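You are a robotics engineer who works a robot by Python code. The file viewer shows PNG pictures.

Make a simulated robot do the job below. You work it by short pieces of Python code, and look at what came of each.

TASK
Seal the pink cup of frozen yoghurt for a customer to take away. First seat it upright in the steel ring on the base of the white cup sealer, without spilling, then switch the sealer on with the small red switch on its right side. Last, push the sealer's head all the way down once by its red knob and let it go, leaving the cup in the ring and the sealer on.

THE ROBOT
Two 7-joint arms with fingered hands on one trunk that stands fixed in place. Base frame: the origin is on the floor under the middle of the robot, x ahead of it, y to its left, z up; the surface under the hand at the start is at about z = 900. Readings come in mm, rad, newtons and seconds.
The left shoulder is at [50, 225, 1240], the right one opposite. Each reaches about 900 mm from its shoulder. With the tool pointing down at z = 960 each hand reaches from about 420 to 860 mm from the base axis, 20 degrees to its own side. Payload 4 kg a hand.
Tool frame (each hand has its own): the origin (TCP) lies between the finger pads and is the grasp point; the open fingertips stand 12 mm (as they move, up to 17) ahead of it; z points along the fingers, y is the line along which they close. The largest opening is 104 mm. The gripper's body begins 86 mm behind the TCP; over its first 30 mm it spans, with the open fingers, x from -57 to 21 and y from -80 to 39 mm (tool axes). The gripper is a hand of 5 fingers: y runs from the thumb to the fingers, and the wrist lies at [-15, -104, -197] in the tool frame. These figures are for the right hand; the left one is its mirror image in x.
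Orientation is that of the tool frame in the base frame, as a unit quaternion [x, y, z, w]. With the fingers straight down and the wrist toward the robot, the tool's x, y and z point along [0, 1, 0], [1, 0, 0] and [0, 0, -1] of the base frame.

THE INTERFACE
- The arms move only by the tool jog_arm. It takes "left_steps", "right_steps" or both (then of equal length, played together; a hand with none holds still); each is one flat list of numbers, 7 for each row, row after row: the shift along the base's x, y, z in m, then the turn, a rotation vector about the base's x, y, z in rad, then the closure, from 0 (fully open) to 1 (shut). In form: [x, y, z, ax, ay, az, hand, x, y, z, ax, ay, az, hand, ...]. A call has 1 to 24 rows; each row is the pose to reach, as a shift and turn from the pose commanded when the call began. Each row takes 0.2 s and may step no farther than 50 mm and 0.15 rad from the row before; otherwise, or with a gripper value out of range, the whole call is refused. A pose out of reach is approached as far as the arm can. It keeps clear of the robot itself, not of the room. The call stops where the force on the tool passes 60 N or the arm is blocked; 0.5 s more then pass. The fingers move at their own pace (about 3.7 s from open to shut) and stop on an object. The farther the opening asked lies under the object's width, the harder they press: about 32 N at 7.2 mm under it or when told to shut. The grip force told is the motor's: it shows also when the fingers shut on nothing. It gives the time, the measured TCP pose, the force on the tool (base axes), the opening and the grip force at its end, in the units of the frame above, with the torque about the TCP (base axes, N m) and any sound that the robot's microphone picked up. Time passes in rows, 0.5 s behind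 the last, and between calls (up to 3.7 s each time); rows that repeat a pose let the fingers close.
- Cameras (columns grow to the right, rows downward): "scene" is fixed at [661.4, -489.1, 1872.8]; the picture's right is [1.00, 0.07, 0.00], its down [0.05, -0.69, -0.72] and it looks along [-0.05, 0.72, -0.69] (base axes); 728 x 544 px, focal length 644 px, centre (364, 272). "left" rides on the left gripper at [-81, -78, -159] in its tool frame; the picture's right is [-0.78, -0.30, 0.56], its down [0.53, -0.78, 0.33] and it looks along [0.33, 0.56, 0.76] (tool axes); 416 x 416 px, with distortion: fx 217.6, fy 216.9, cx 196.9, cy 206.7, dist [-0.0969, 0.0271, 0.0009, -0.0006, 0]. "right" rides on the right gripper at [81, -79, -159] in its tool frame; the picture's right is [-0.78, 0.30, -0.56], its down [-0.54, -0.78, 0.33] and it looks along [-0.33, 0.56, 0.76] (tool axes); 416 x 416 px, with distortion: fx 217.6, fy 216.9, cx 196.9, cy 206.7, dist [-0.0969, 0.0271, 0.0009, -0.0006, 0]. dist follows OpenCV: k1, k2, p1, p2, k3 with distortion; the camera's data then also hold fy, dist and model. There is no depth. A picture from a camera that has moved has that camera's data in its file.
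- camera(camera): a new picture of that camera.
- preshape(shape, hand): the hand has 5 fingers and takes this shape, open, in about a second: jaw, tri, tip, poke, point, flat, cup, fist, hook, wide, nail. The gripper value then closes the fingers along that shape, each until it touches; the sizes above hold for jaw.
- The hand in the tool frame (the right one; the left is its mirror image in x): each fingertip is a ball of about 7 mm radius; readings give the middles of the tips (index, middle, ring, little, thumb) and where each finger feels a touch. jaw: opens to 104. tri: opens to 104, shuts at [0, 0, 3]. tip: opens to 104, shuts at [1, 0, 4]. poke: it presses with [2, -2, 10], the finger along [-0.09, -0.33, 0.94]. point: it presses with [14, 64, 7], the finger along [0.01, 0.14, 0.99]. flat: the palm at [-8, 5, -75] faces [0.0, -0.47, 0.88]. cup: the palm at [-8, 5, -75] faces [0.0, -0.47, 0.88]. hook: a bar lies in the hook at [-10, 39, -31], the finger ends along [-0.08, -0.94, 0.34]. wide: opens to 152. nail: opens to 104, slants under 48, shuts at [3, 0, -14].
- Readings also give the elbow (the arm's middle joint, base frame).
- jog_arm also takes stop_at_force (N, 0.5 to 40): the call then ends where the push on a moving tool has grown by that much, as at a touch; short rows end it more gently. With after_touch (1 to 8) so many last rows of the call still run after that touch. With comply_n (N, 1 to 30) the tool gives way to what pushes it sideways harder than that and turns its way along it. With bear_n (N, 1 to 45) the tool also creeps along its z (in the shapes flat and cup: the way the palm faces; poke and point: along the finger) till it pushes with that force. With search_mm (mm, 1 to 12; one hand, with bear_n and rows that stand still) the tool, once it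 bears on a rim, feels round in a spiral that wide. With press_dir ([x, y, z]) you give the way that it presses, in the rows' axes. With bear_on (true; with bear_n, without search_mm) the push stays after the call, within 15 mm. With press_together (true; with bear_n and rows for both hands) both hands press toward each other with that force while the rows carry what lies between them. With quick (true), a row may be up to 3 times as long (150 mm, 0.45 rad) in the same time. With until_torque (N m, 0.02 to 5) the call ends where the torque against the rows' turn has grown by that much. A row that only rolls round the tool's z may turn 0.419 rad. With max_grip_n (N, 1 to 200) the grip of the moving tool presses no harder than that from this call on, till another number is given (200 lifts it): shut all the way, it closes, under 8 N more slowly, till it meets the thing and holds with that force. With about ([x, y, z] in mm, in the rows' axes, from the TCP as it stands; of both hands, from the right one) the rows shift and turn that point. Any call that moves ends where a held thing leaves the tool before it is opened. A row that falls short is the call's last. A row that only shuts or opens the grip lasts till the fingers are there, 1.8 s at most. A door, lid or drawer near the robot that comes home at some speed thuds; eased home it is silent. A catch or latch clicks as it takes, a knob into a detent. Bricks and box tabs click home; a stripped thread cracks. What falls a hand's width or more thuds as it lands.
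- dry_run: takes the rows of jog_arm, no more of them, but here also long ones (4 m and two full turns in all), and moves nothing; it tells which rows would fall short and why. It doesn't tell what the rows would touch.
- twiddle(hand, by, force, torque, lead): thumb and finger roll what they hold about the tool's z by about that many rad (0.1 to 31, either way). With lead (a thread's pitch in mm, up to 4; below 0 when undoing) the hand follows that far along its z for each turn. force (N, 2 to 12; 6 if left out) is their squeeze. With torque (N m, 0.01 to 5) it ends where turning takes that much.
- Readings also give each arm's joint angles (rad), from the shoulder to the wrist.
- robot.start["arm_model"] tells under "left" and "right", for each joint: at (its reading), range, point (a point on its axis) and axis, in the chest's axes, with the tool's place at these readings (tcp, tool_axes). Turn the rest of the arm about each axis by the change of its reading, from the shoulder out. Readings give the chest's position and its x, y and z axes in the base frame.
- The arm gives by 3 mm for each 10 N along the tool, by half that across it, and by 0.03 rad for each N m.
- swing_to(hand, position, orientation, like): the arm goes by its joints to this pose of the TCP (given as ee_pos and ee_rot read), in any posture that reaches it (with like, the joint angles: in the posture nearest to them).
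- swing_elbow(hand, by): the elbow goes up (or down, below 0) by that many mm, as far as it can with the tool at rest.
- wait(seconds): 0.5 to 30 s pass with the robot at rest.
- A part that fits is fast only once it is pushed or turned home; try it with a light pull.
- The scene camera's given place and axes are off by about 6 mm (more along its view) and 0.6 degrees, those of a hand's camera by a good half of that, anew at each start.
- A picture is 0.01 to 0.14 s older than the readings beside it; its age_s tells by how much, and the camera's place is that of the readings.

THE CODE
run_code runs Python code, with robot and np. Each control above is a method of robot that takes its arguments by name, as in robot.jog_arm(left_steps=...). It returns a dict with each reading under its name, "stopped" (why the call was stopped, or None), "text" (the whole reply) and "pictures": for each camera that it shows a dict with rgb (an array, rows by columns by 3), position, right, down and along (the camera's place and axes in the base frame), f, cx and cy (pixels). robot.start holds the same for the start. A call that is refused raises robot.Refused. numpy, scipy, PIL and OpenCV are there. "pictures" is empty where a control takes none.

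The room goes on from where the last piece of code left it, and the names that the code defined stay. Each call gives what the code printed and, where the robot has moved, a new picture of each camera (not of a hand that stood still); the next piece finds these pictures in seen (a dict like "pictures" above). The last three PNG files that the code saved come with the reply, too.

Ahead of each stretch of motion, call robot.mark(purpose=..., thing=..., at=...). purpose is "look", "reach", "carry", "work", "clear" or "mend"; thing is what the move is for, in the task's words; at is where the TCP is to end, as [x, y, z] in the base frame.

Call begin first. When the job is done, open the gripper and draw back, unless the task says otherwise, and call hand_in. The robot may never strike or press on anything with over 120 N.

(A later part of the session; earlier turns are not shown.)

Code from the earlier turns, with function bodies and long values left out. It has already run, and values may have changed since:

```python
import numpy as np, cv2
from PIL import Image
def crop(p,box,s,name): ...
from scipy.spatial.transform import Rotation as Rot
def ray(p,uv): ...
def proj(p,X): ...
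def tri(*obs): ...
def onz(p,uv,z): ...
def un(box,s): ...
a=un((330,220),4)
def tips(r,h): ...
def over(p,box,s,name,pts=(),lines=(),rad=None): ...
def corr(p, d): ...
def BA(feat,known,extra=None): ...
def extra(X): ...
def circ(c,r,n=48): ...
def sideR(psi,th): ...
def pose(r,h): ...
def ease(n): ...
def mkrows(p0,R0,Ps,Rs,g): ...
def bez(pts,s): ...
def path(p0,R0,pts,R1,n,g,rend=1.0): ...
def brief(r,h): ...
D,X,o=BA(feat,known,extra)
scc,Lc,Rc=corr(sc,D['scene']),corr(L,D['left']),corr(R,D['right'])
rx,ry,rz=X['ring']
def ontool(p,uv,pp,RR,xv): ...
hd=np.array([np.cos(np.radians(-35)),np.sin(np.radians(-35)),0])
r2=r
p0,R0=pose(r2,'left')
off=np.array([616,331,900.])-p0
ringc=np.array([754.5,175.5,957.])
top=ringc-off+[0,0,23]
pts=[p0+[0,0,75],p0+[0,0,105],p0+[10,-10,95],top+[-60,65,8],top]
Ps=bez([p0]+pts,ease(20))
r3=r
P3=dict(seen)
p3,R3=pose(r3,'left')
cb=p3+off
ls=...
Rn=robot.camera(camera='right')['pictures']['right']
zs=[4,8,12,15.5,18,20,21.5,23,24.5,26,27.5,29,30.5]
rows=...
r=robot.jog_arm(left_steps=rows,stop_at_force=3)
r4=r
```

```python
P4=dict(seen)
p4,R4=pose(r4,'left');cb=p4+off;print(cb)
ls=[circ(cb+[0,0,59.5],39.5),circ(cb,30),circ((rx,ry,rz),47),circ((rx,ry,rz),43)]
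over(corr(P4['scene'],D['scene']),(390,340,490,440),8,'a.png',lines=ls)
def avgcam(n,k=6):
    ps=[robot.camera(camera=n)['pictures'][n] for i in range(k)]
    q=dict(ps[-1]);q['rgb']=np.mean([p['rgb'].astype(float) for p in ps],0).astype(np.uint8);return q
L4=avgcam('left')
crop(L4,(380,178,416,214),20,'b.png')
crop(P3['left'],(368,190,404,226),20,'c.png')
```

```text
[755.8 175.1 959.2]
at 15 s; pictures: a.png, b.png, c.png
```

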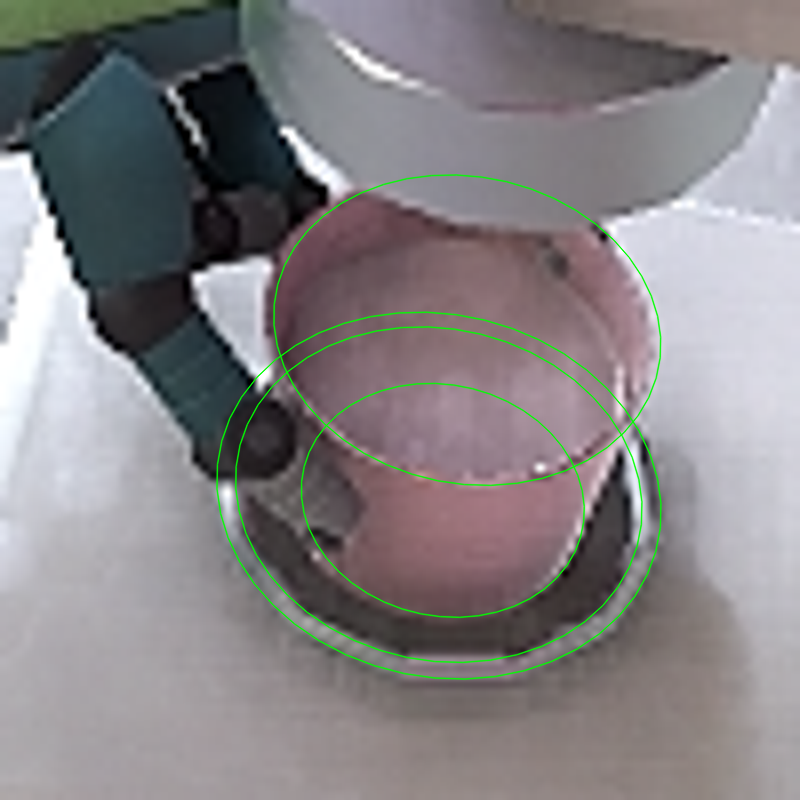

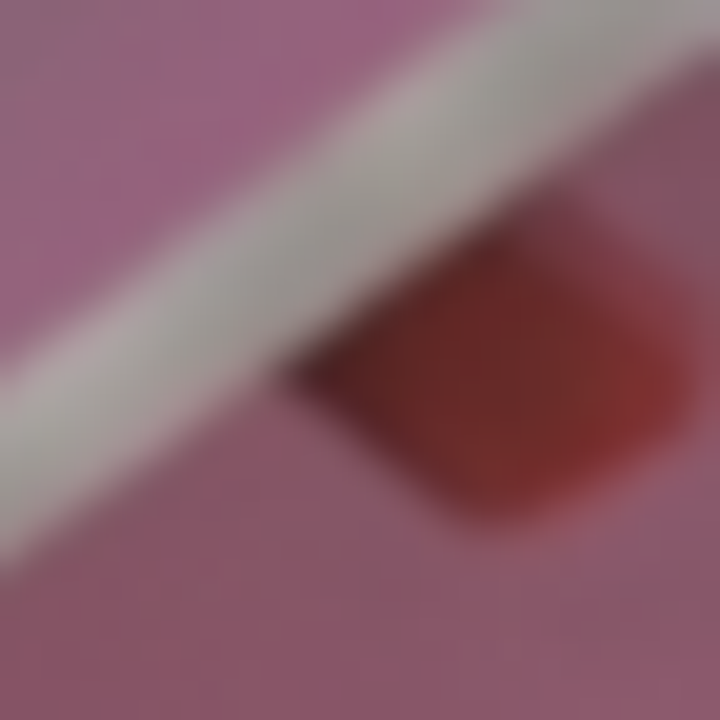

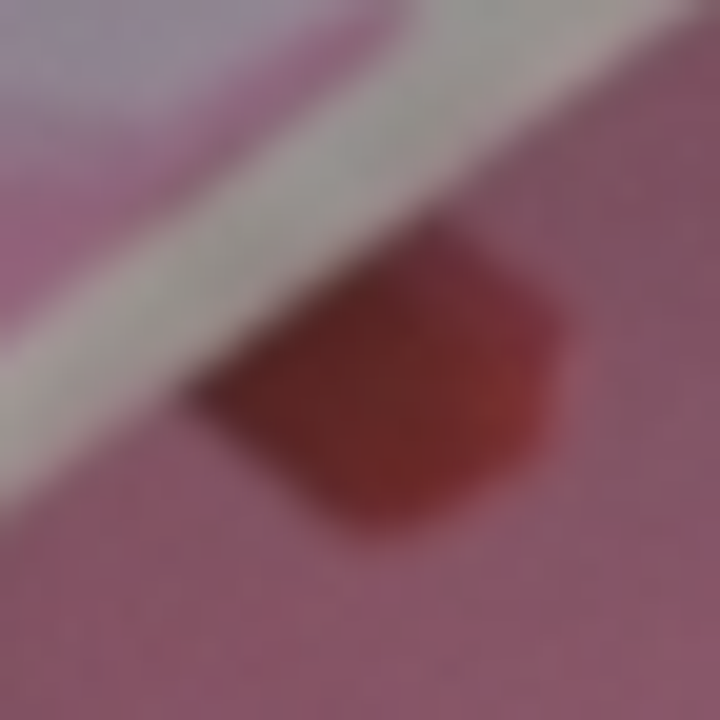

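```python
p0,R0=pose(r4,'left')
back=p0-hd*115+[0,0,65]
robot.mark(purpose='clear',thing='pink cup of frozen yoghurt',at=[float(v) for v in back])
r=robot.jog_arm(left_steps=[0,0,0,0,0,0,0])
print(r['left_grip_width'],r.get('left_touch'))
if r['left_grip_width']>95:
    r=robot.jog_arm(left_steps=path(p0,R0,[p0-hd*60+[0,0,18],back],R0,7,0))
brief(r,'left');r5=r
```

```text
96.6 None
max step 0.0251 0.0
stopped: None
time: 19.7
left_ee_pos: [656.5, 244.9, 1065.1]
left_ee_rot: [0.265, 0.842, -0.138, 0.449]
left_force: [-0.1, 0.1, 0.4]
left_torque: [0.01, 0.01, -0.01]
left_grip_width: 96.6
left_grasp_force: 0.0
left_shape: tri
left_fingertips: [[-9.4, 57.5, 2.8], [7.7, 59.2, 4.1], [24.3, -7.3, -55.6], [36.2, -8.8, -61.7], [-0.3, -58.5, 0.9]]
left_joint angles: [0.562, 0.641, -0.44, 1.957, 0.161, -1.251, 1.902]
left_elbow: [218.1, 426.6, 1008.3]
left joints allow a turn about the tool's z of: [6.283, -1.745]
at 20 s; pictures: scene, left
```

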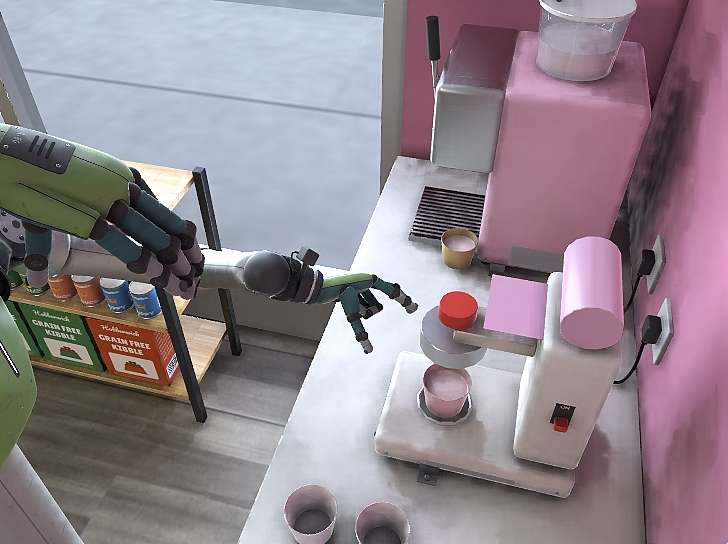

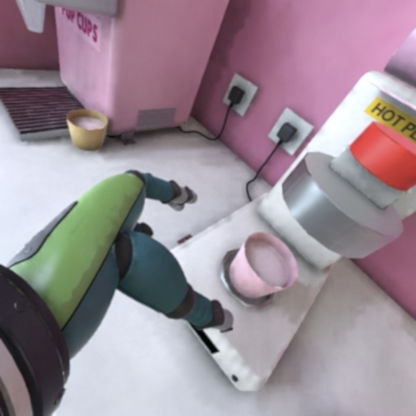

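```python
P5=dict(seen)
O=np.array([754.5,175,0.])
e1=onz(scc,a(200,941),900);e2=onz(scc,a(935,1110),900);d=e2-e1;print(e1,e2,np.degrees(np.arctan2(d[1],d[0])))
ang=np.radians(-10.0)
U=np.array([np.cos(ang),np.sin(ang),0]);N=np.array([np.sin(ang),-np.cos(ang),0]);Z=np.array([0,0,1.])
toS=lambda p:np.array([(p-O)@U,(p-O)@N,p[2]]).round(1)
frS=lambda u,n,z:O+u*U+n*N+z*Z
print(toS(e1),toS(e2))
for uv in [a(760,953),a(965,996)]: print('col',toS(onz(scc,uv,960)))
def onp(p,uv,nn,dv):
    o,v=ray(p,uv);return o+v*(dv-(o-O)@nn)/(v@nn)
s1=un((535,390),16);s2=un((380,178),20);s3=un((368,190),20)
for nf in (78,82):
    print(nf,[toS(onp(scc,s1(*uv),N,nf)) for uv in [(338,205),(660,270),(235,528),(325,440),(525,468)]])
for uv in [(275,372),(490,540),(700,400),(500,235)]: print('L4',toS(onp(corr(L4,D['left']),s2(*uv),U,162)))
for uv in [(180,392),(375,543),(550,445),(375,258)]: print('L3',toS(onp(corr(P3['left'],D['left']),s3(*uv),U,162)))
for nf in (100,104):
    print(nf,[toS(onp(scc,s1(*uv),N,nf)) for uv in [(315,580),(525,610),(300,650),(495,690)]])
```

```text
[649.592 101.317 900.   ] [947.83   46.562 900.   ] -10.403379585608892
[-90.5  90.8 900. ] [212.7  92.9 900. ]
col [132.6  77.4 960. ]
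col [211.4  76.9 960. ]
78 [array([ 157.4,   78. , 1117.4]), array([ 184.9,   78. , 1117.3]), array([ 157.9,   78. , 1067.9]), array([ 162.9,   78. , 1083.6]), array([ 180. ,   78. , 1085.4])]
82 [array([ 156.5,   82. , 1122.6]), array([ 183.8,   82. , 1122.4]), array([ 157. ,   82. , 1073.4]), array([ 162.,   82., 1089.]), array([ 179. ,   82. , 1090.8])]
L4 [ 162.    86.9 1084.7]
L4 [ 162.    99.3 1084.7]
L4 [ 162.    99.4 1095.4]
L4 [ 162.    87.9 1096. ]
L3 [ 162.    88.3 1086.6]
L3 [ 162.   100.2 1087. ]
L3 [ 162.   101.  1096.4]
L3 [ 162.    88.6 1098.2]
100 [array([ 161. ,  100. , 1092.9]), array([ 178.6,  100. , 1094.8]), array([ 161.7,  100. , 1082.3]), array([ 178.6,  100. , 1082.3])]
104 [array([ 160. ,  104. , 1098.4]), array([ 177.5,  104. , 1100.3]), array([ 160.8,  104. , 1087.9]), array([ 177.5,  104. , 1087.9])]
at 20 s; pictures: none, as the robot has not moved
```

```python
tipP=np.array([14,64,7.]);fP=np.array([.01,.14,.99]);wr=np.array([-15,-104,-197.])
ctrP=tipP-7*fP
def dirv(h,p): h,p=np.radians([h,p]);return np.array([np.cos(h)*np.cos(p),np.sin(h)*np.cos(p),np.sin(p)])
def swR(h,p,fp):
    w=(tipP-wr)/np.linalg.norm(tipP-wr)
    return Rot.align_vectors([dirv(h,p),dirv(h+31,fp)],[w,fP/np.linalg.norm(fP)],weights=[1000,1])[0]
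p0,R0=pose(r5,'right')
for h,p,fp in [(24,-4,6),(22,-6,5)]:
    Rs=swR(h,p,fp)
    print(h,p,fp,'turn',(Rs*R0.inv()).magnitude(),'finger',Rs.apply(fP),'x',Rs.apply([1,0,0]))
    tcp=lambda u,n,z:frS(u,n,z)-Rs.apply(ctrP)
    t=tcp(171,95,1072)
    print('wrist',t+Rs.apply(wr),np.linalg.norm(t+Rs.apply(wr)-[50,-225,1240]),'cam',toS(t+Rs.apply([81,-79,-159])))
    print([toS(t+Rs.apply([x,y,-12])) for x in(-58,28) for y in (-52,41)])
    rows=path(p0,R0,[tcp(20,240,1120),tcp(150,140,1072)],Rs,19,0,rend=.95)
    print(robot.dry_run(right_steps=rows+mkrows(p0,R0,[t,tcp(171,95,1100)],[Rs]*2,0))['text'])
```

```text
24 -4 6 turn 1.9802170794778133 finger [0.58  0.808 0.101] x [ 0.338 -0.34   0.878]
wrist [ 668.181  -50.465 1091.252] 659.3455771956039 cam [  25.2  233.1 1170.2]
[array([  39.4,   62.5, 1059.1]), array([ 120. ,   81.9, 1016.9]), array([  73.1,   86.2, 1134.5]), array([ 153.7,  105.6, 1092.4])]
max step 0.0426 0.145
every row is in reach
right fingertips at the last pose, as now bent (base frame): [[901.0, 60.0, 1097.0], [896.0, 66.0, 1082.0], [889.0, 69.0, 1066.0], [873.0, 58.0, 1051.0], [803.0, 103.0, 1144.0]]
22 -6 5 turn 2.003740295171348 finger [0.613 0.786 0.082] x [ 0.36  -0.358  0.862]
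wrist [ 665.545  -41.799 1100.359] 657.2352879239538 cam [  24.3  227.6 1176.3]
[array([  40.2,   57.7, 1064.3]), array([ 118.3,   80.1, 1019. ]), array([  76.1,   82.5, 1138.4]), array([ 154.2,  105. , 1093.1])]
max step 0.0425 0.147
every row is in reach
right fingertips at the last pose, as now bent (base frame): [[901.0, 60.0, 1097.0], [896.0, 67.0, 1082.0], [888.0, 69.0, 1067.0], [871.0, 59.0, 1052.0], [806.0, 106.0, 1149.0]]
at 22 s; pictures: scene
```

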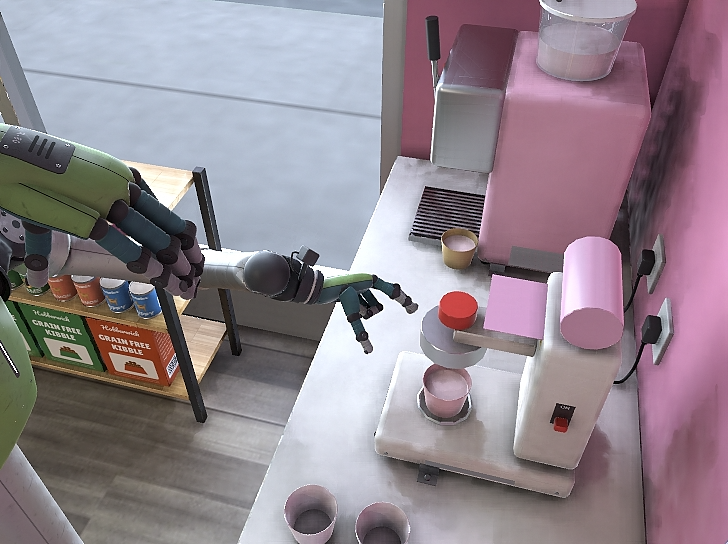

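```python
Rs=swR(24,-4,6)
tcp=lambda u,n,z:frS(u,n,z)-Rs.apply(ctrP)
robot.mark(purpose='reach',thing='small red switch',at=[float(v) for v in tcp(171,95,1070)])
r=robot.preshape(shape='point',hand='right');print(r['right_fingertips'])
p0,R0=pose(r,'right')
r=robot.jog_arm(right_steps=path(p0,R0,[tcp(30,240,1120),tcp(155,133,1070)],Rs,21,0,rend=.96))
brief(r,'right');r6=r
print([toS(t) for t in tips(r,'right')])
```

```text
[[13.3, 62.7, -0.6], [-10.3, -7.3, -55.8], [-25.1, -10.3, -57.4], [-37.9, -9.6, -61.1], [18.2, 33.2, -26.1]]
max step 0.0389 0.13
stopped: None
time: 28.5
right_ee_pos: [826.4, 45.9, 1087.9]
right_ee_rot: [0.618, 0.194, 0.543, -0.534]
right_force: [-0.2, -0.2, 0.4]
right_torque: [-0.02, 0.03, -0.02]
right_grip_width: 0.0
right_grasp_force: 0.0
right_shape: point
right_fingertips: [[13.3, 62.7, -0.6], [-9.8, -6.4, -57.5], [-24.8, -8.9, -62.2], [-36.6, -9.8, -67.5], [18.1, 31.3, -27.4]]
right_joint angles: [1.094, 0.147, -1.019, 0.901, -2.717, 0.208, -0.597]
right_elbow: [364.6, -260.0, 1086.5]
right joints allow a turn about the tool's z of: [0.175, -0.873]
[array([ 152.7,  131.8, 1071.3]), array([  66.3,  164.6, 1072.9]), array([  56.8,  164.3, 1060.1]), array([  49.8,  165.8, 1049.3]), array([ 119.1,  151.8, 1085.3])]
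at 29 s; pictures: scene, right
```

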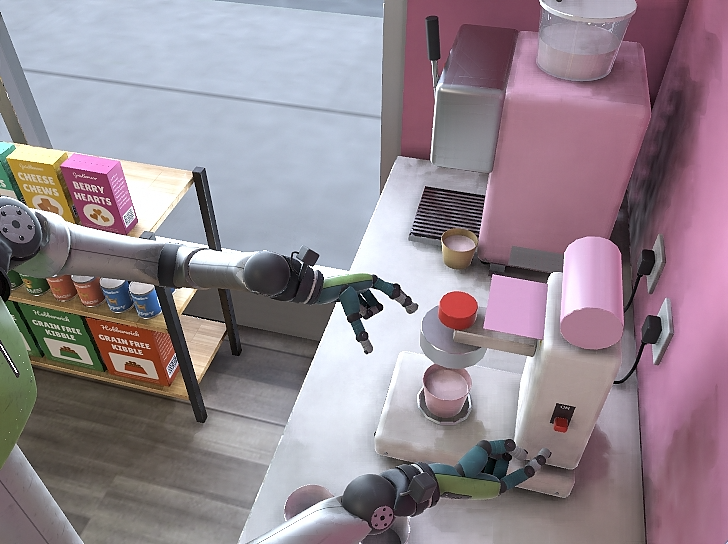

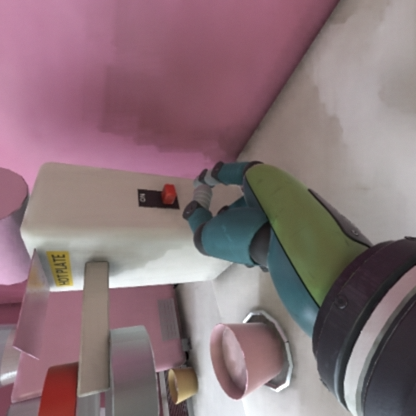

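```python
P6=dict(seen);R6=avgcam('right');R6c=corr(R6,D['right'])
def box(u0,u1,n0,n1,z0,z1):
    l=[]
    for n in (n0,n1): l.append(np.array([frS(u,n,z) for u,z in [(u0,z0),(u1,z0),(u1,z1),(u0,z1),(u0,z0)]]))
    for u in (u0,u1):
        for z in (z0,z1): l.append(np.array([frS(u,n0,z),frS(u,n1,z)]))
    return l
bl=box(162,180,83,101,1085,1096.5)
over(R6c,(125,155,225,225),11,'a.png',tips(r6,'right'),lines=bl)
crop(R6,(130,175,190,220),18,'b.png')
over(corr(P6['scene'],D['scene']),(500,390,600,490),9,'c.png',tips(r6,'right'),lines=bl);
```

```text
at 31 s; pictures: a.png, b.png, c.png
```

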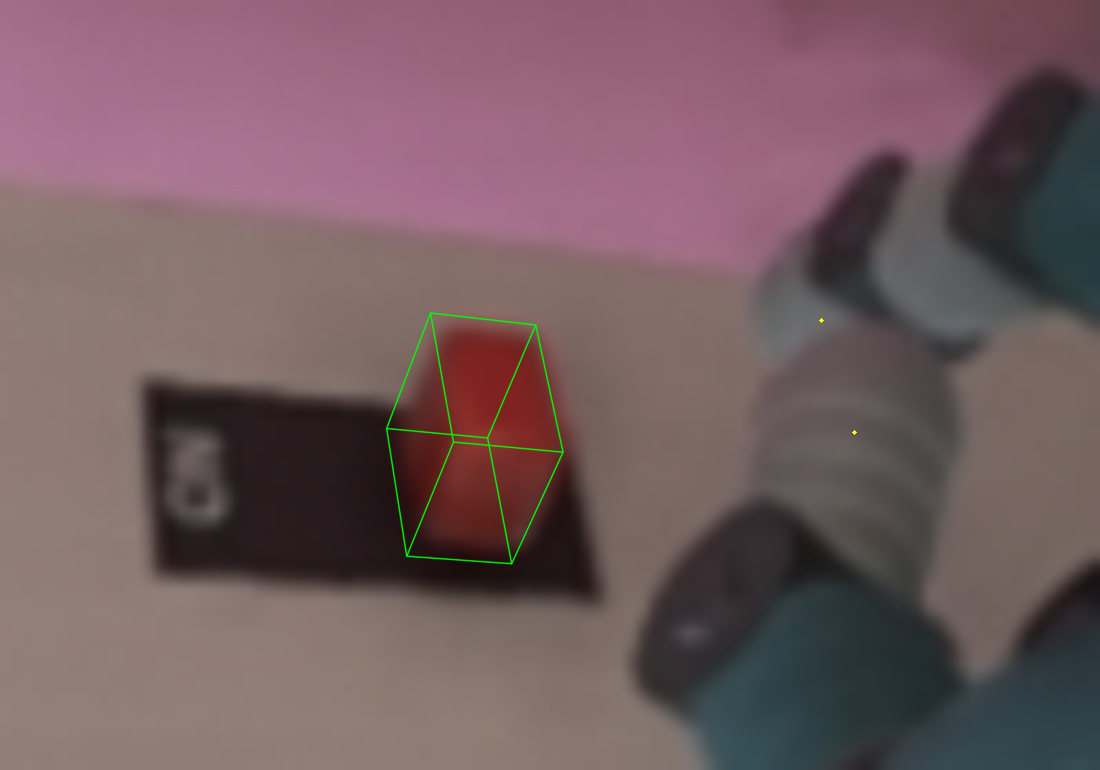

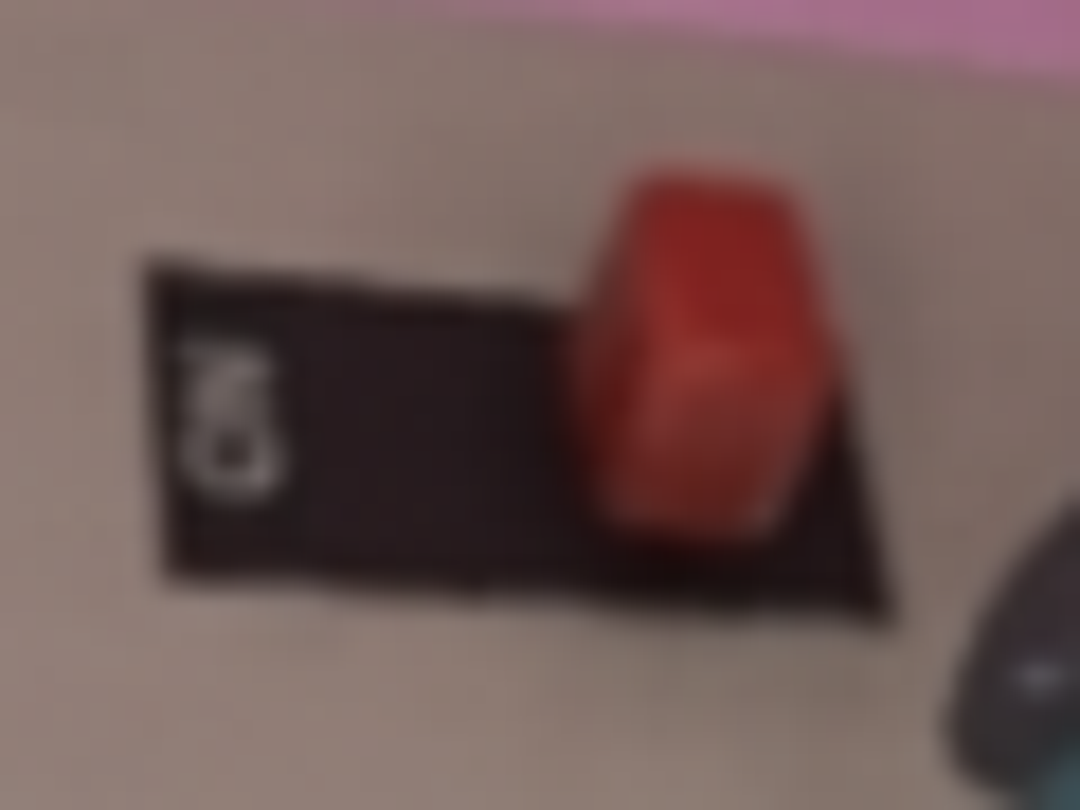

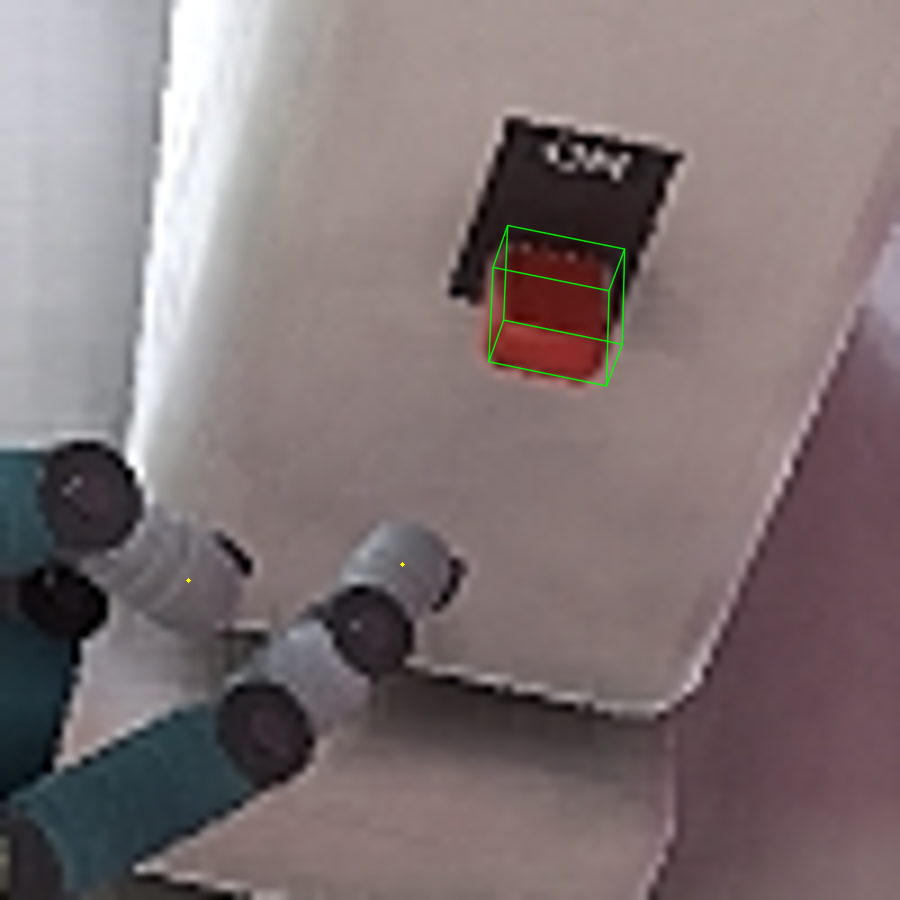

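```python
s4=un((130,175),18)
pl=[toS(tri((scc,s1(*u1)),(R6c,s4(*u2)))[0]) for u1,u2 in [((338,205),(163,585)),((660,270),(138,255)),((235,528),(900,625))]]
print(pl)
nf=np.mean([p[1] for p in pl]);assert nf<85
p0,R0=pose(r6,'right');t0=tips(r6,'right')[0]
mv=lambda u,n,z:p0+frS(u,n,z)-t0
r=robot.jog_arm(right_steps=path(p0,R0,[mv(170.5,94,1071)],R0,6,0),stop_at_force=5)
print(r['stopped'],r['right_force'],toS(tips(r,'right')[0]),r.get('right_touch'))
r7=r
if r['stopped'] is None:
    p0,R0=pose(r,'right');t0=tips(r,'right')[0]
    d=frS(170.5,94,t0[2])-t0
    robot.mark(purpose='work',thing='small red switch',at=[float(v) for v in p0+d+[0,0,26]])
    rows=[]
    for i,z in enumerate(np.arange(3,31,3)): rows+=list((d*min(1,(i+1)/2)+[0,0,z])/1000)+[0,0,0,0]
    r=robot.jog_arm(right_steps=[float(v) for v in rows],stop_at_force=10)
    brief(r,'right');print(toS(tips(r,'right')[0]));r7=r
```

```text
[array([ 156.7,   82.8, 1123. ]), array([ 183.9,   82.9, 1123.1]), array([ 156.7,   83.9, 1075.7])]
max step 0.009 0.0
None [-0.3, -0.2, -0.2] [ 171.    93.6 1069.6] None
stopped: None
time: 37.9
right_ee_pos: [851.7, 79.8, 1115.9]
right_ee_rot: [0.621, 0.19, 0.541, -0.535]
right_force: [0.1, -0.5, -3.5]
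right_torque: [0.17, 0.23, 0.01]
right_grip_width: 0.0
right_grasp_force: 0.2
right_shape: point
right_fingertips: [[12.5, 64.5, -1.1], [-9.8, -6.4, -57.5], [-24.8, -8.9, -62.2], [-36.6, -9.8, -67.5], [18.1, 31.3, -27.4]]
right_touch: [[15.6, 61.7, -1.9], -, -, -, -]
right_joint angles: [1.22, 0.023, -1.087, 0.688, -2.555, 0.173, -0.681]
right_elbow: [381.7, -216.3, 1129.4]
right joints allow a turn about the tool's z of: [0.0, -0.175]
heard: click
[ 172.6   94.9 1097.1]
at 38 s; pictures: scene, right
```

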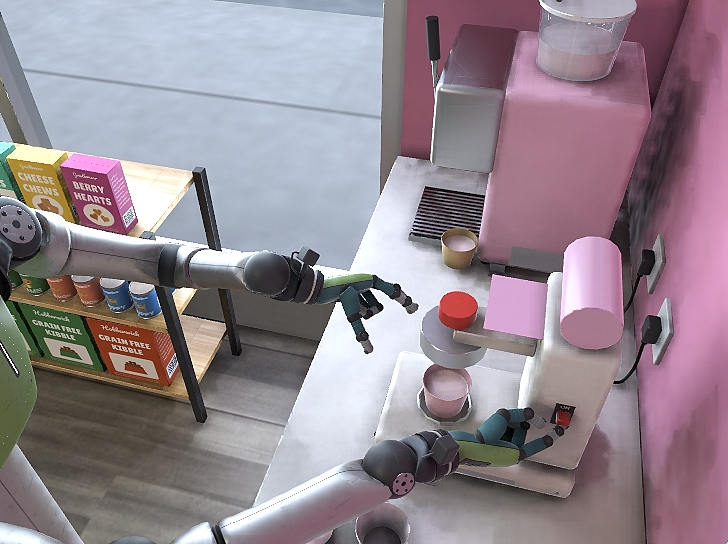

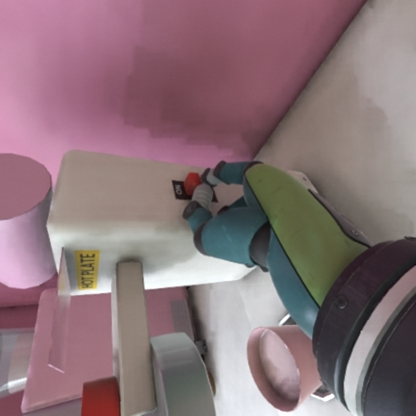

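```python
P7=dict(seen)
bl=box(162,180,83,101,1085,1096.5)
over(corr(P7['right'],D['right']),(160,155,235,215),14,'a.png',tips(r7,'right'),lines=bl)
over(corr(P7['scene'],D['scene']),(520,390,600,460),12,'b.png',tips(r7,'right'),lines=bl)
Ln=robot.camera(camera='left')['pictures']['left']
im=np.hstack([P5['left']['rgb'][220:410,170:330],Ln['rgb'][220:410,170:330]]);crop(im,(0,0,320,190),4,'c.png')
```

```text
at 40 s; pictures: a.png, b.png, c.png
```

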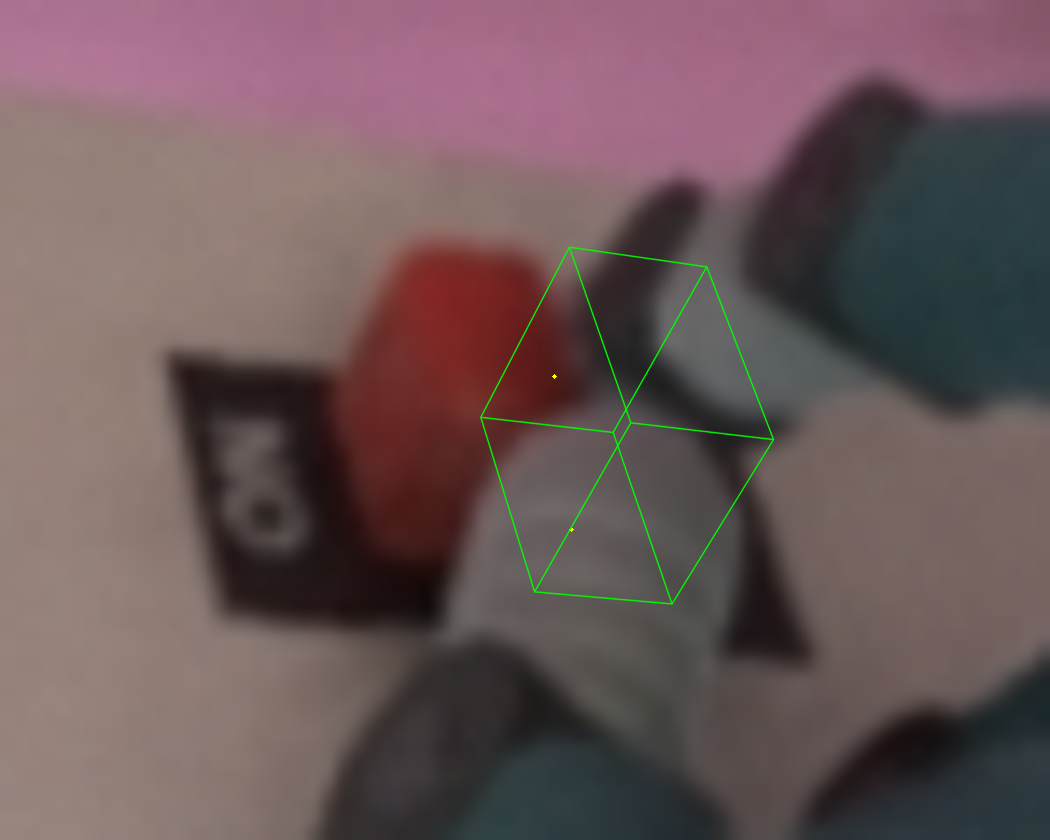

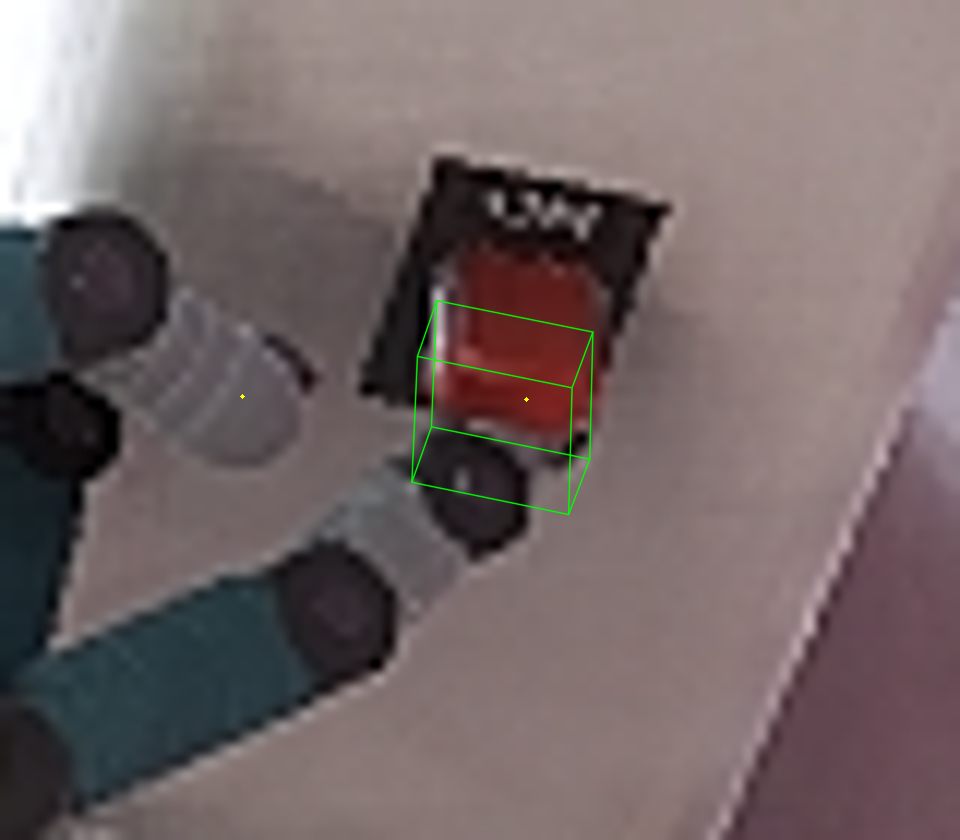

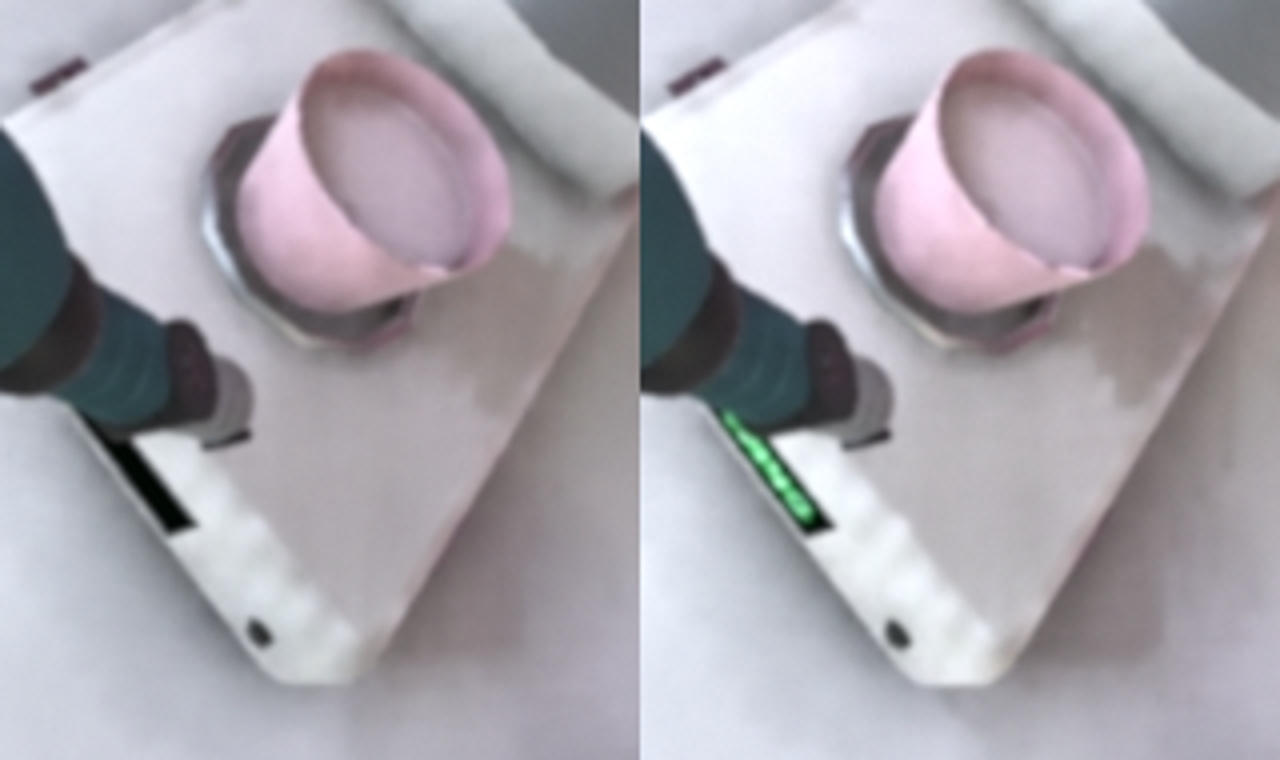

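```python
p0,R0=pose(r7,'right')
rest=np.array([560,-70,1130.])
robot.mark(purpose='clear',thing='small red switch',at=[float(v) for v in rest])
pts=[p0+N*45-U*12+[0,0,-26],p0+N*130-U*70+[0,0,-15],rest]
print([toS(p-p0+tips(r7,'right')[0]) for p in bez([p0]+pts,ease(13))[:5]])
r=robot.jog_arm(right_steps=path(p0,R0,pts,R0,13,0))
brief(r,'right');r8=r
def disp(p,cn):
    pc=corr(p,D[cn]);u0=np.mean([toS(X[k])[0] for k in('d1','d2','led')])
    nn,zz=np.meshgrid(np.linspace(-60,95,930),np.linspace(960,915,270))
    W=O+u0*U+nn.reshape(-1,1)*N+zz.reshape(-1,1)*Z
    m=proj(pc,W).reshape(270,930,2).astype(np.float32)
    return cv2.remap(p['rgb'],m[...,0],m[...,1],cv2.INTER_CUBIC)
Image.fromarray(np.vstack([disp(Ln,'left'),disp(avgcam('left',2),'left'),disp(avgcam('right',2),'right')])).save('a.png')
```

```text
[array([ 168.9,  106. , 1091.7]), array([ 160.9,  123.2, 1086.4]), array([ 147.4,  144.1, 1083.2]), array([ 128.5,  166.5, 1082.5]), array([ 105.1,  188.8, 1083.8])]
max step 0.0348 0.0
stopped: None
time: 43.1
right_ee_pos: [559.6, -70.5, 1130.3]
right_ee_rot: [0.62, 0.193, 0.542, -0.533]
right_force: [0.3, 0.2, 0.2]
right_torque: [0.01, 0.03, 0.01]
right_grip_width: 0.0
right_grasp_force: 0.0
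right_shape: point
right_fingertips: [[13.2, 63.3, -0.3], [-9.8, -6.4, -57.5], [-24.8, -8.9, -62.2], [-36.6, -9.8, -67.5], [18.1, 31.3, -27.4]]
right_joint angles: [0.405, 0.599, -0.524, 2.197, -2.841, 0.775, -0.621]
right_elbow: [183.8, -413.3, 975.7]
right joints allow a turn about the tool's z of: [6.283, 0.0]
at 44 s; pictures: scene, right, a.png
```

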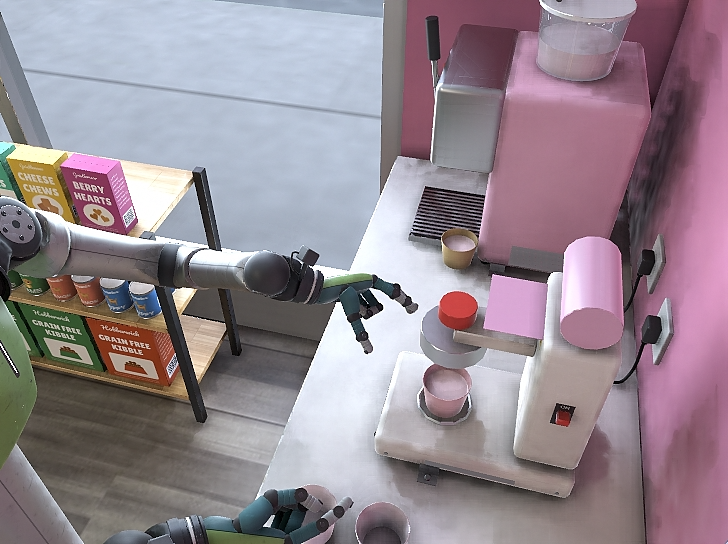

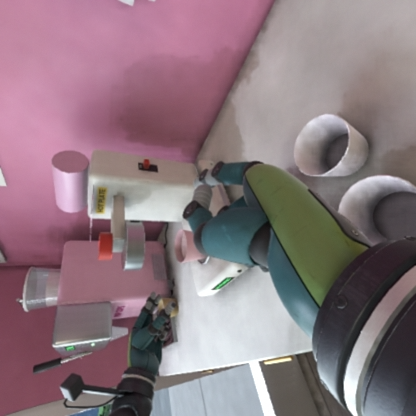

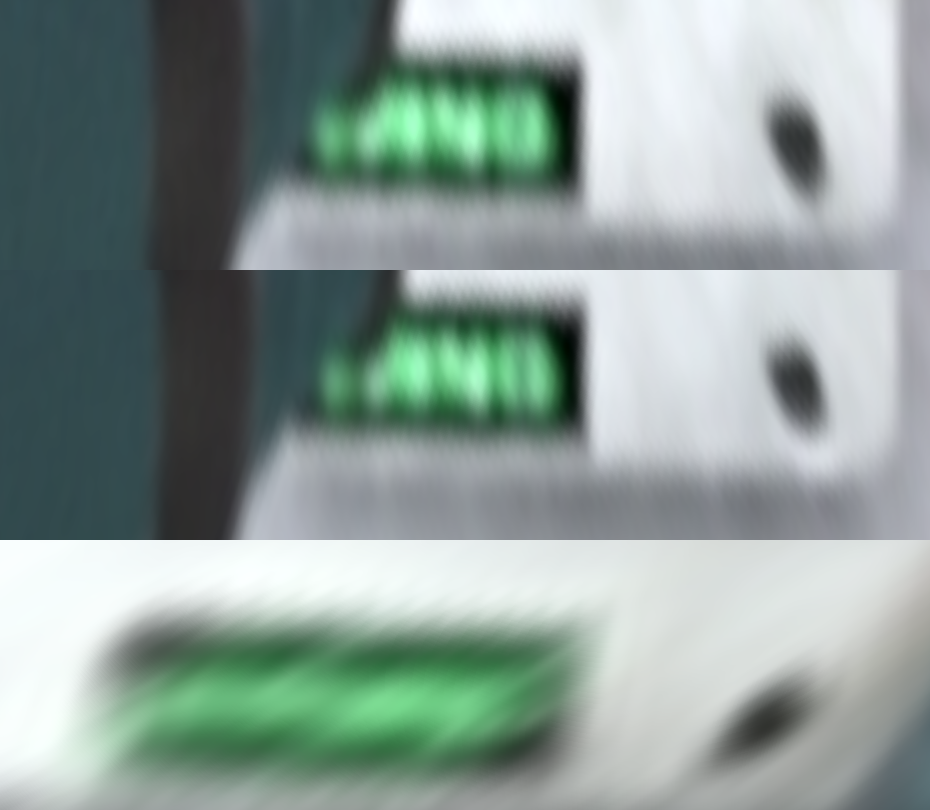

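```python
ref=disp(avgcam('left',2),'left').astype(float);ims=[]
for i in range(8):
    w=robot.wait(seconds=3)
    dsp=disp(avgcam('left',2),'left');ims.append(dsp)
    df=np.abs(dsp.astype(float)-ref)
    print(w['time'],df[50:170,320:580].mean().round(1),dsp[100:150,780:820].mean((0,1)).round(),[l for l in w['text'].split('\n') if 'heard' in l])
    if df[50:170,320:580].mean()>14 or df[100:150,780:820].mean()>30: break
Image.fromarray(np.vstack([ref.astype(np.uint8),ims[-1],disp(avgcam('right',2),'right')])).save('a.png')
```

```text
49.3 5.2 [254. 255. 255.] []
52.7 5.0 [254. 255. 255.] []
56.1 0.8 [247. 251. 254.] []
59.5 2.3 [252. 255. 255.] []
63.0 7.4 [240. 248. 253.] []
66.3 2.9 [253. 255. 255.] []
69.8 0.7 [250. 254. 255.] []
73.2 6.9 [254. 255. 254.] []
at 74 s; pictures: scene, a.png
```

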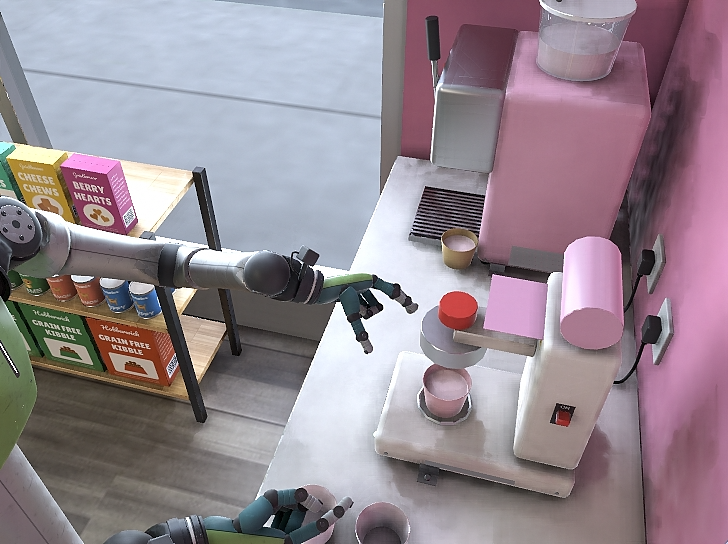

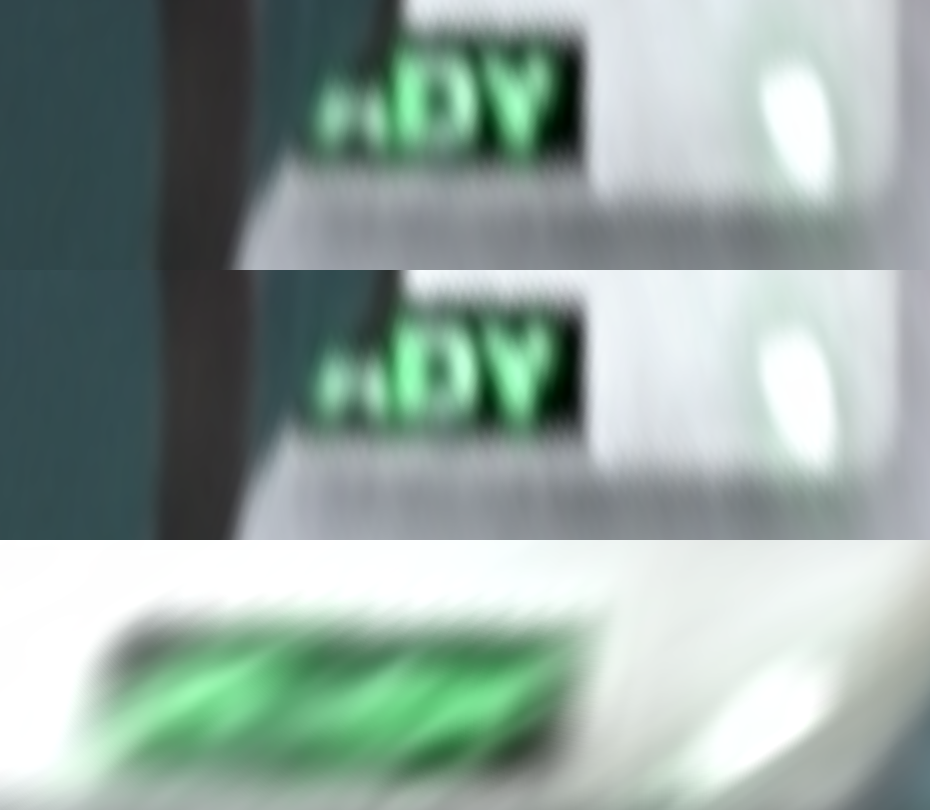

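```python
tipK=np.array([-2,-2,10.]);fK=np.array([.09,-.33,.94]);fK/=np.linalg.norm(fK)
Rk=Rot.align_vectors([[0,0,-1],dirv(5,0)],[fK,[0,1,0]],weights=[1e4,1])[0]
kn=frS(-3,0,1200)
tk=lambda dz:kn+[0,0,dz]-Rk.apply(tipK)
print('film',toS(X['f1']),toS(X['f2']))
print([toS(tk(-98)+Rk.apply([x,41,z])) for x in(-23,58) for z in (-30,-75)],toS(tk(-98)+Rk.apply([-81,-78,-159])))
p0,R0=pose(r8,'left')
pts=[p0+[-12,0,130],tk(95)+[-70,50,0],tk(55),tk(15)]
rows=path(p0,R0,pts,Rk,13,0,rend=.9)
print([toS(p) for p in bez([p0]+pts,ease(13))])
dr=robot.dry_run(left_steps=rows+mkrows(p0,R0,[tk(-110)],[Rk],0))['text'];print(dr)
if dr.startswith('every row is in reach'):
    robot.mark(purpose='reach',thing='red knob',at=[float(v) for v in tk(0)])
    r=robot.preshape(shape='poke',hand='left');print(r['left_fingertips'])
    r=robot.jog_arm(left_steps=rows,max_grip_n=200)
    brief(r,'left');r9=r;print([toS(t) for t in tips(r,'left')])
```

```text
film [  42.1  -54.1 1218.1] [  41.1   55.6 1218. ]
[array([  27.3,    9.6, 1155.7]), array([  11.9,    9.3, 1198. ]), array([   8.9,  -69. , 1148.4]), array([  -6.5,  -69.3, 1190.7])] [-112.1   94.  1242.9]
max step 0.029 0.131
[array([-110.4,  -51.3, 1076. ]), array([-111.2,  -50.9, 1092.4]), array([-111.3,  -50.2, 1113.3]), array([-110.1,  -49. , 1137.8]), array([-106.7,  -47.1, 1164.5]), array([-100.5,  -44.2, 1192.2]), array([ -90.3,  -39.8, 1219.1]), array([ -75. ,  -33.4, 1242.3]), array([ -54.4,  -24.6, 1257. ]), array([ -32.3,  -15. , 1258.3]), array([ -15.6,   -7.4, 1248.7]), array([  -7. ,   -3.4, 1235.4]), array([  -5. ,   -2.5, 1224.9])]
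every row is in reach
left fingertips at the last pose, as now bent (base frame): [[804.0, 173.0, 1117.0], [806.0, 190.0, 1116.0], [723.0, 205.0, 1149.0], [718.0, 216.0, 1152.0], [694.0, 172.0, 1080.0]]
[[-2.7, 3.9, 4.1], [8.9, -3.3, -41.9], [24.5, -7.4, -50.2], [37.9, -8.9, -57.0], [-9.7, 0.0, -37.6]]
stopped: None
time: 80.6
left_ee_pos: [748.2, 175.2, 1226.9]
left_ee_rot: [0.671, 0.721, 0.091, 0.145]
left_force: [0.0, 0.2, 0.9]
left_torque: [0.05, 0.01, 0.0]
left_grip_width: 0.0
left_grasp_force: 0.1
left_shape: poke
left_fingertips: [[-2.2, 0.2, 3.4], [9.4, -3.6, -47.1], [24.6, -6.5, -54.9], [36.7, -8.9, -61.0], [-6.0, -2.8, -41.7]]
left_joint angles: [1.386, 0.459, -0.817, 1.374, 0.614, -1.379, 0.703]
left_elbow: [367.7, 367.5, 1191.6]
left joints allow a turn about the tool's z of: [1.571, -1.571]
[array([  -4.4,    3. , 1224. ]), array([ -27.6,   -7.6, 1269.2]), array([ -36.3,  -21.6, 1274.3]), array([ -43.3,  -32.8, 1278.2]), array([ -21.5,    7.2, 1265.8])]
at 81 s; pictures: scene, left
```

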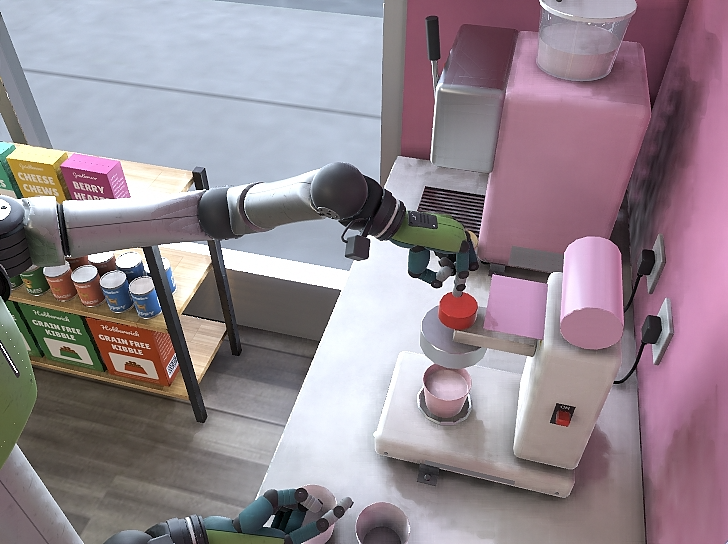

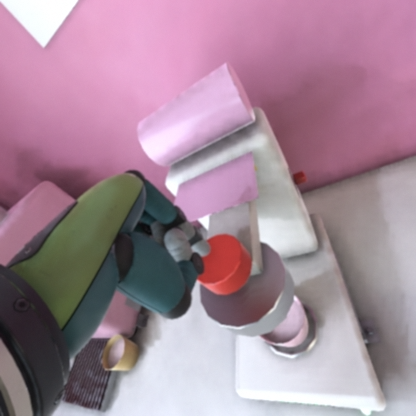

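```python
p0,R0=pose(r9,'left')
robot.mark(purpose='work',thing='red knob',at=[float(v) for v in tk(-98)])
def down(zs):
    out=[]
    for z in zs: out+=[0,0,-float(z)/1000,0,0,0,0]
    return out
r=robot.jog_arm(left_steps=down(np.arange(5,81,5)),stop_at_force=30)
print(r['stopped'],r['left_ee_pos'],r['left_force'],toS(tips(r,'left')[0]),[l for l in r['text'].split('\n') if 'heard' in l])
t=toS(tips(r,'left')[0])
if r['stopped'] is None and np.hypot(t[0],t[1])<16:
    F=r['left_force'][2]
    r=robot.jog_arm(left_steps=down([4,8,12,16,20,23,26,29,32,34,36,38,40,42,44,46,48,50]),stop_at_force=float(min(22,8+0.55*F)))
brief(r,'left');r10=r;print(toS(tips(r,'left')[0]))
Rb=robot.camera(camera='right')['pictures']['right']
crop(Rb,(90,180,270,320),6,'a.png')
```

```text
None [750.1, 176.6, 1150.6] [3.3, 1.4, 7.8] [  -9.     4.4 1148.5] []
stopped: stopped in row 16 (left hand): the force on the tool changed by as much as was asked; the commanded pose now lies on the row's line, as far along as the tool got
time: 88.0
left_ee_pos: [748.0, 176.5, 1119.3]
left_ee_rot: [0.671, 0.719, 0.092, 0.155]
left_force: [-4.0, -0.3, 9.3]
left_torque: [-0.03, 0.03, -0.02]
left_grip_width: 0.0
left_grasp_force: 0.0
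left_shape: poke
left_fingertips: [[-3.9, -7.5, -0.8], [9.4, -3.6, -47.1], [24.6, -6.5, -54.9], [36.7, -8.9, -61.0], [-6.0, -2.8, -41.7]]
left_touch: [[-1.1, -6.9, 7.1], -, -, -, -]
left_joint angles: [1.176, 0.511, -0.848, 1.463, 0.508, -1.222, 0.794]
left_elbow: [347.3, 383.0, 1130.5]
left joints allow a turn about the tool's z of: [1.92, -1.92]
stopped in row 16 (left hand): the force on the tool changed by as much as was asked; the commanded pose now lies on the row's line, as far along as the tool got
[ -12.9    5.2 1117.9]
at 88 s; pictures: scene, left, a.png
```

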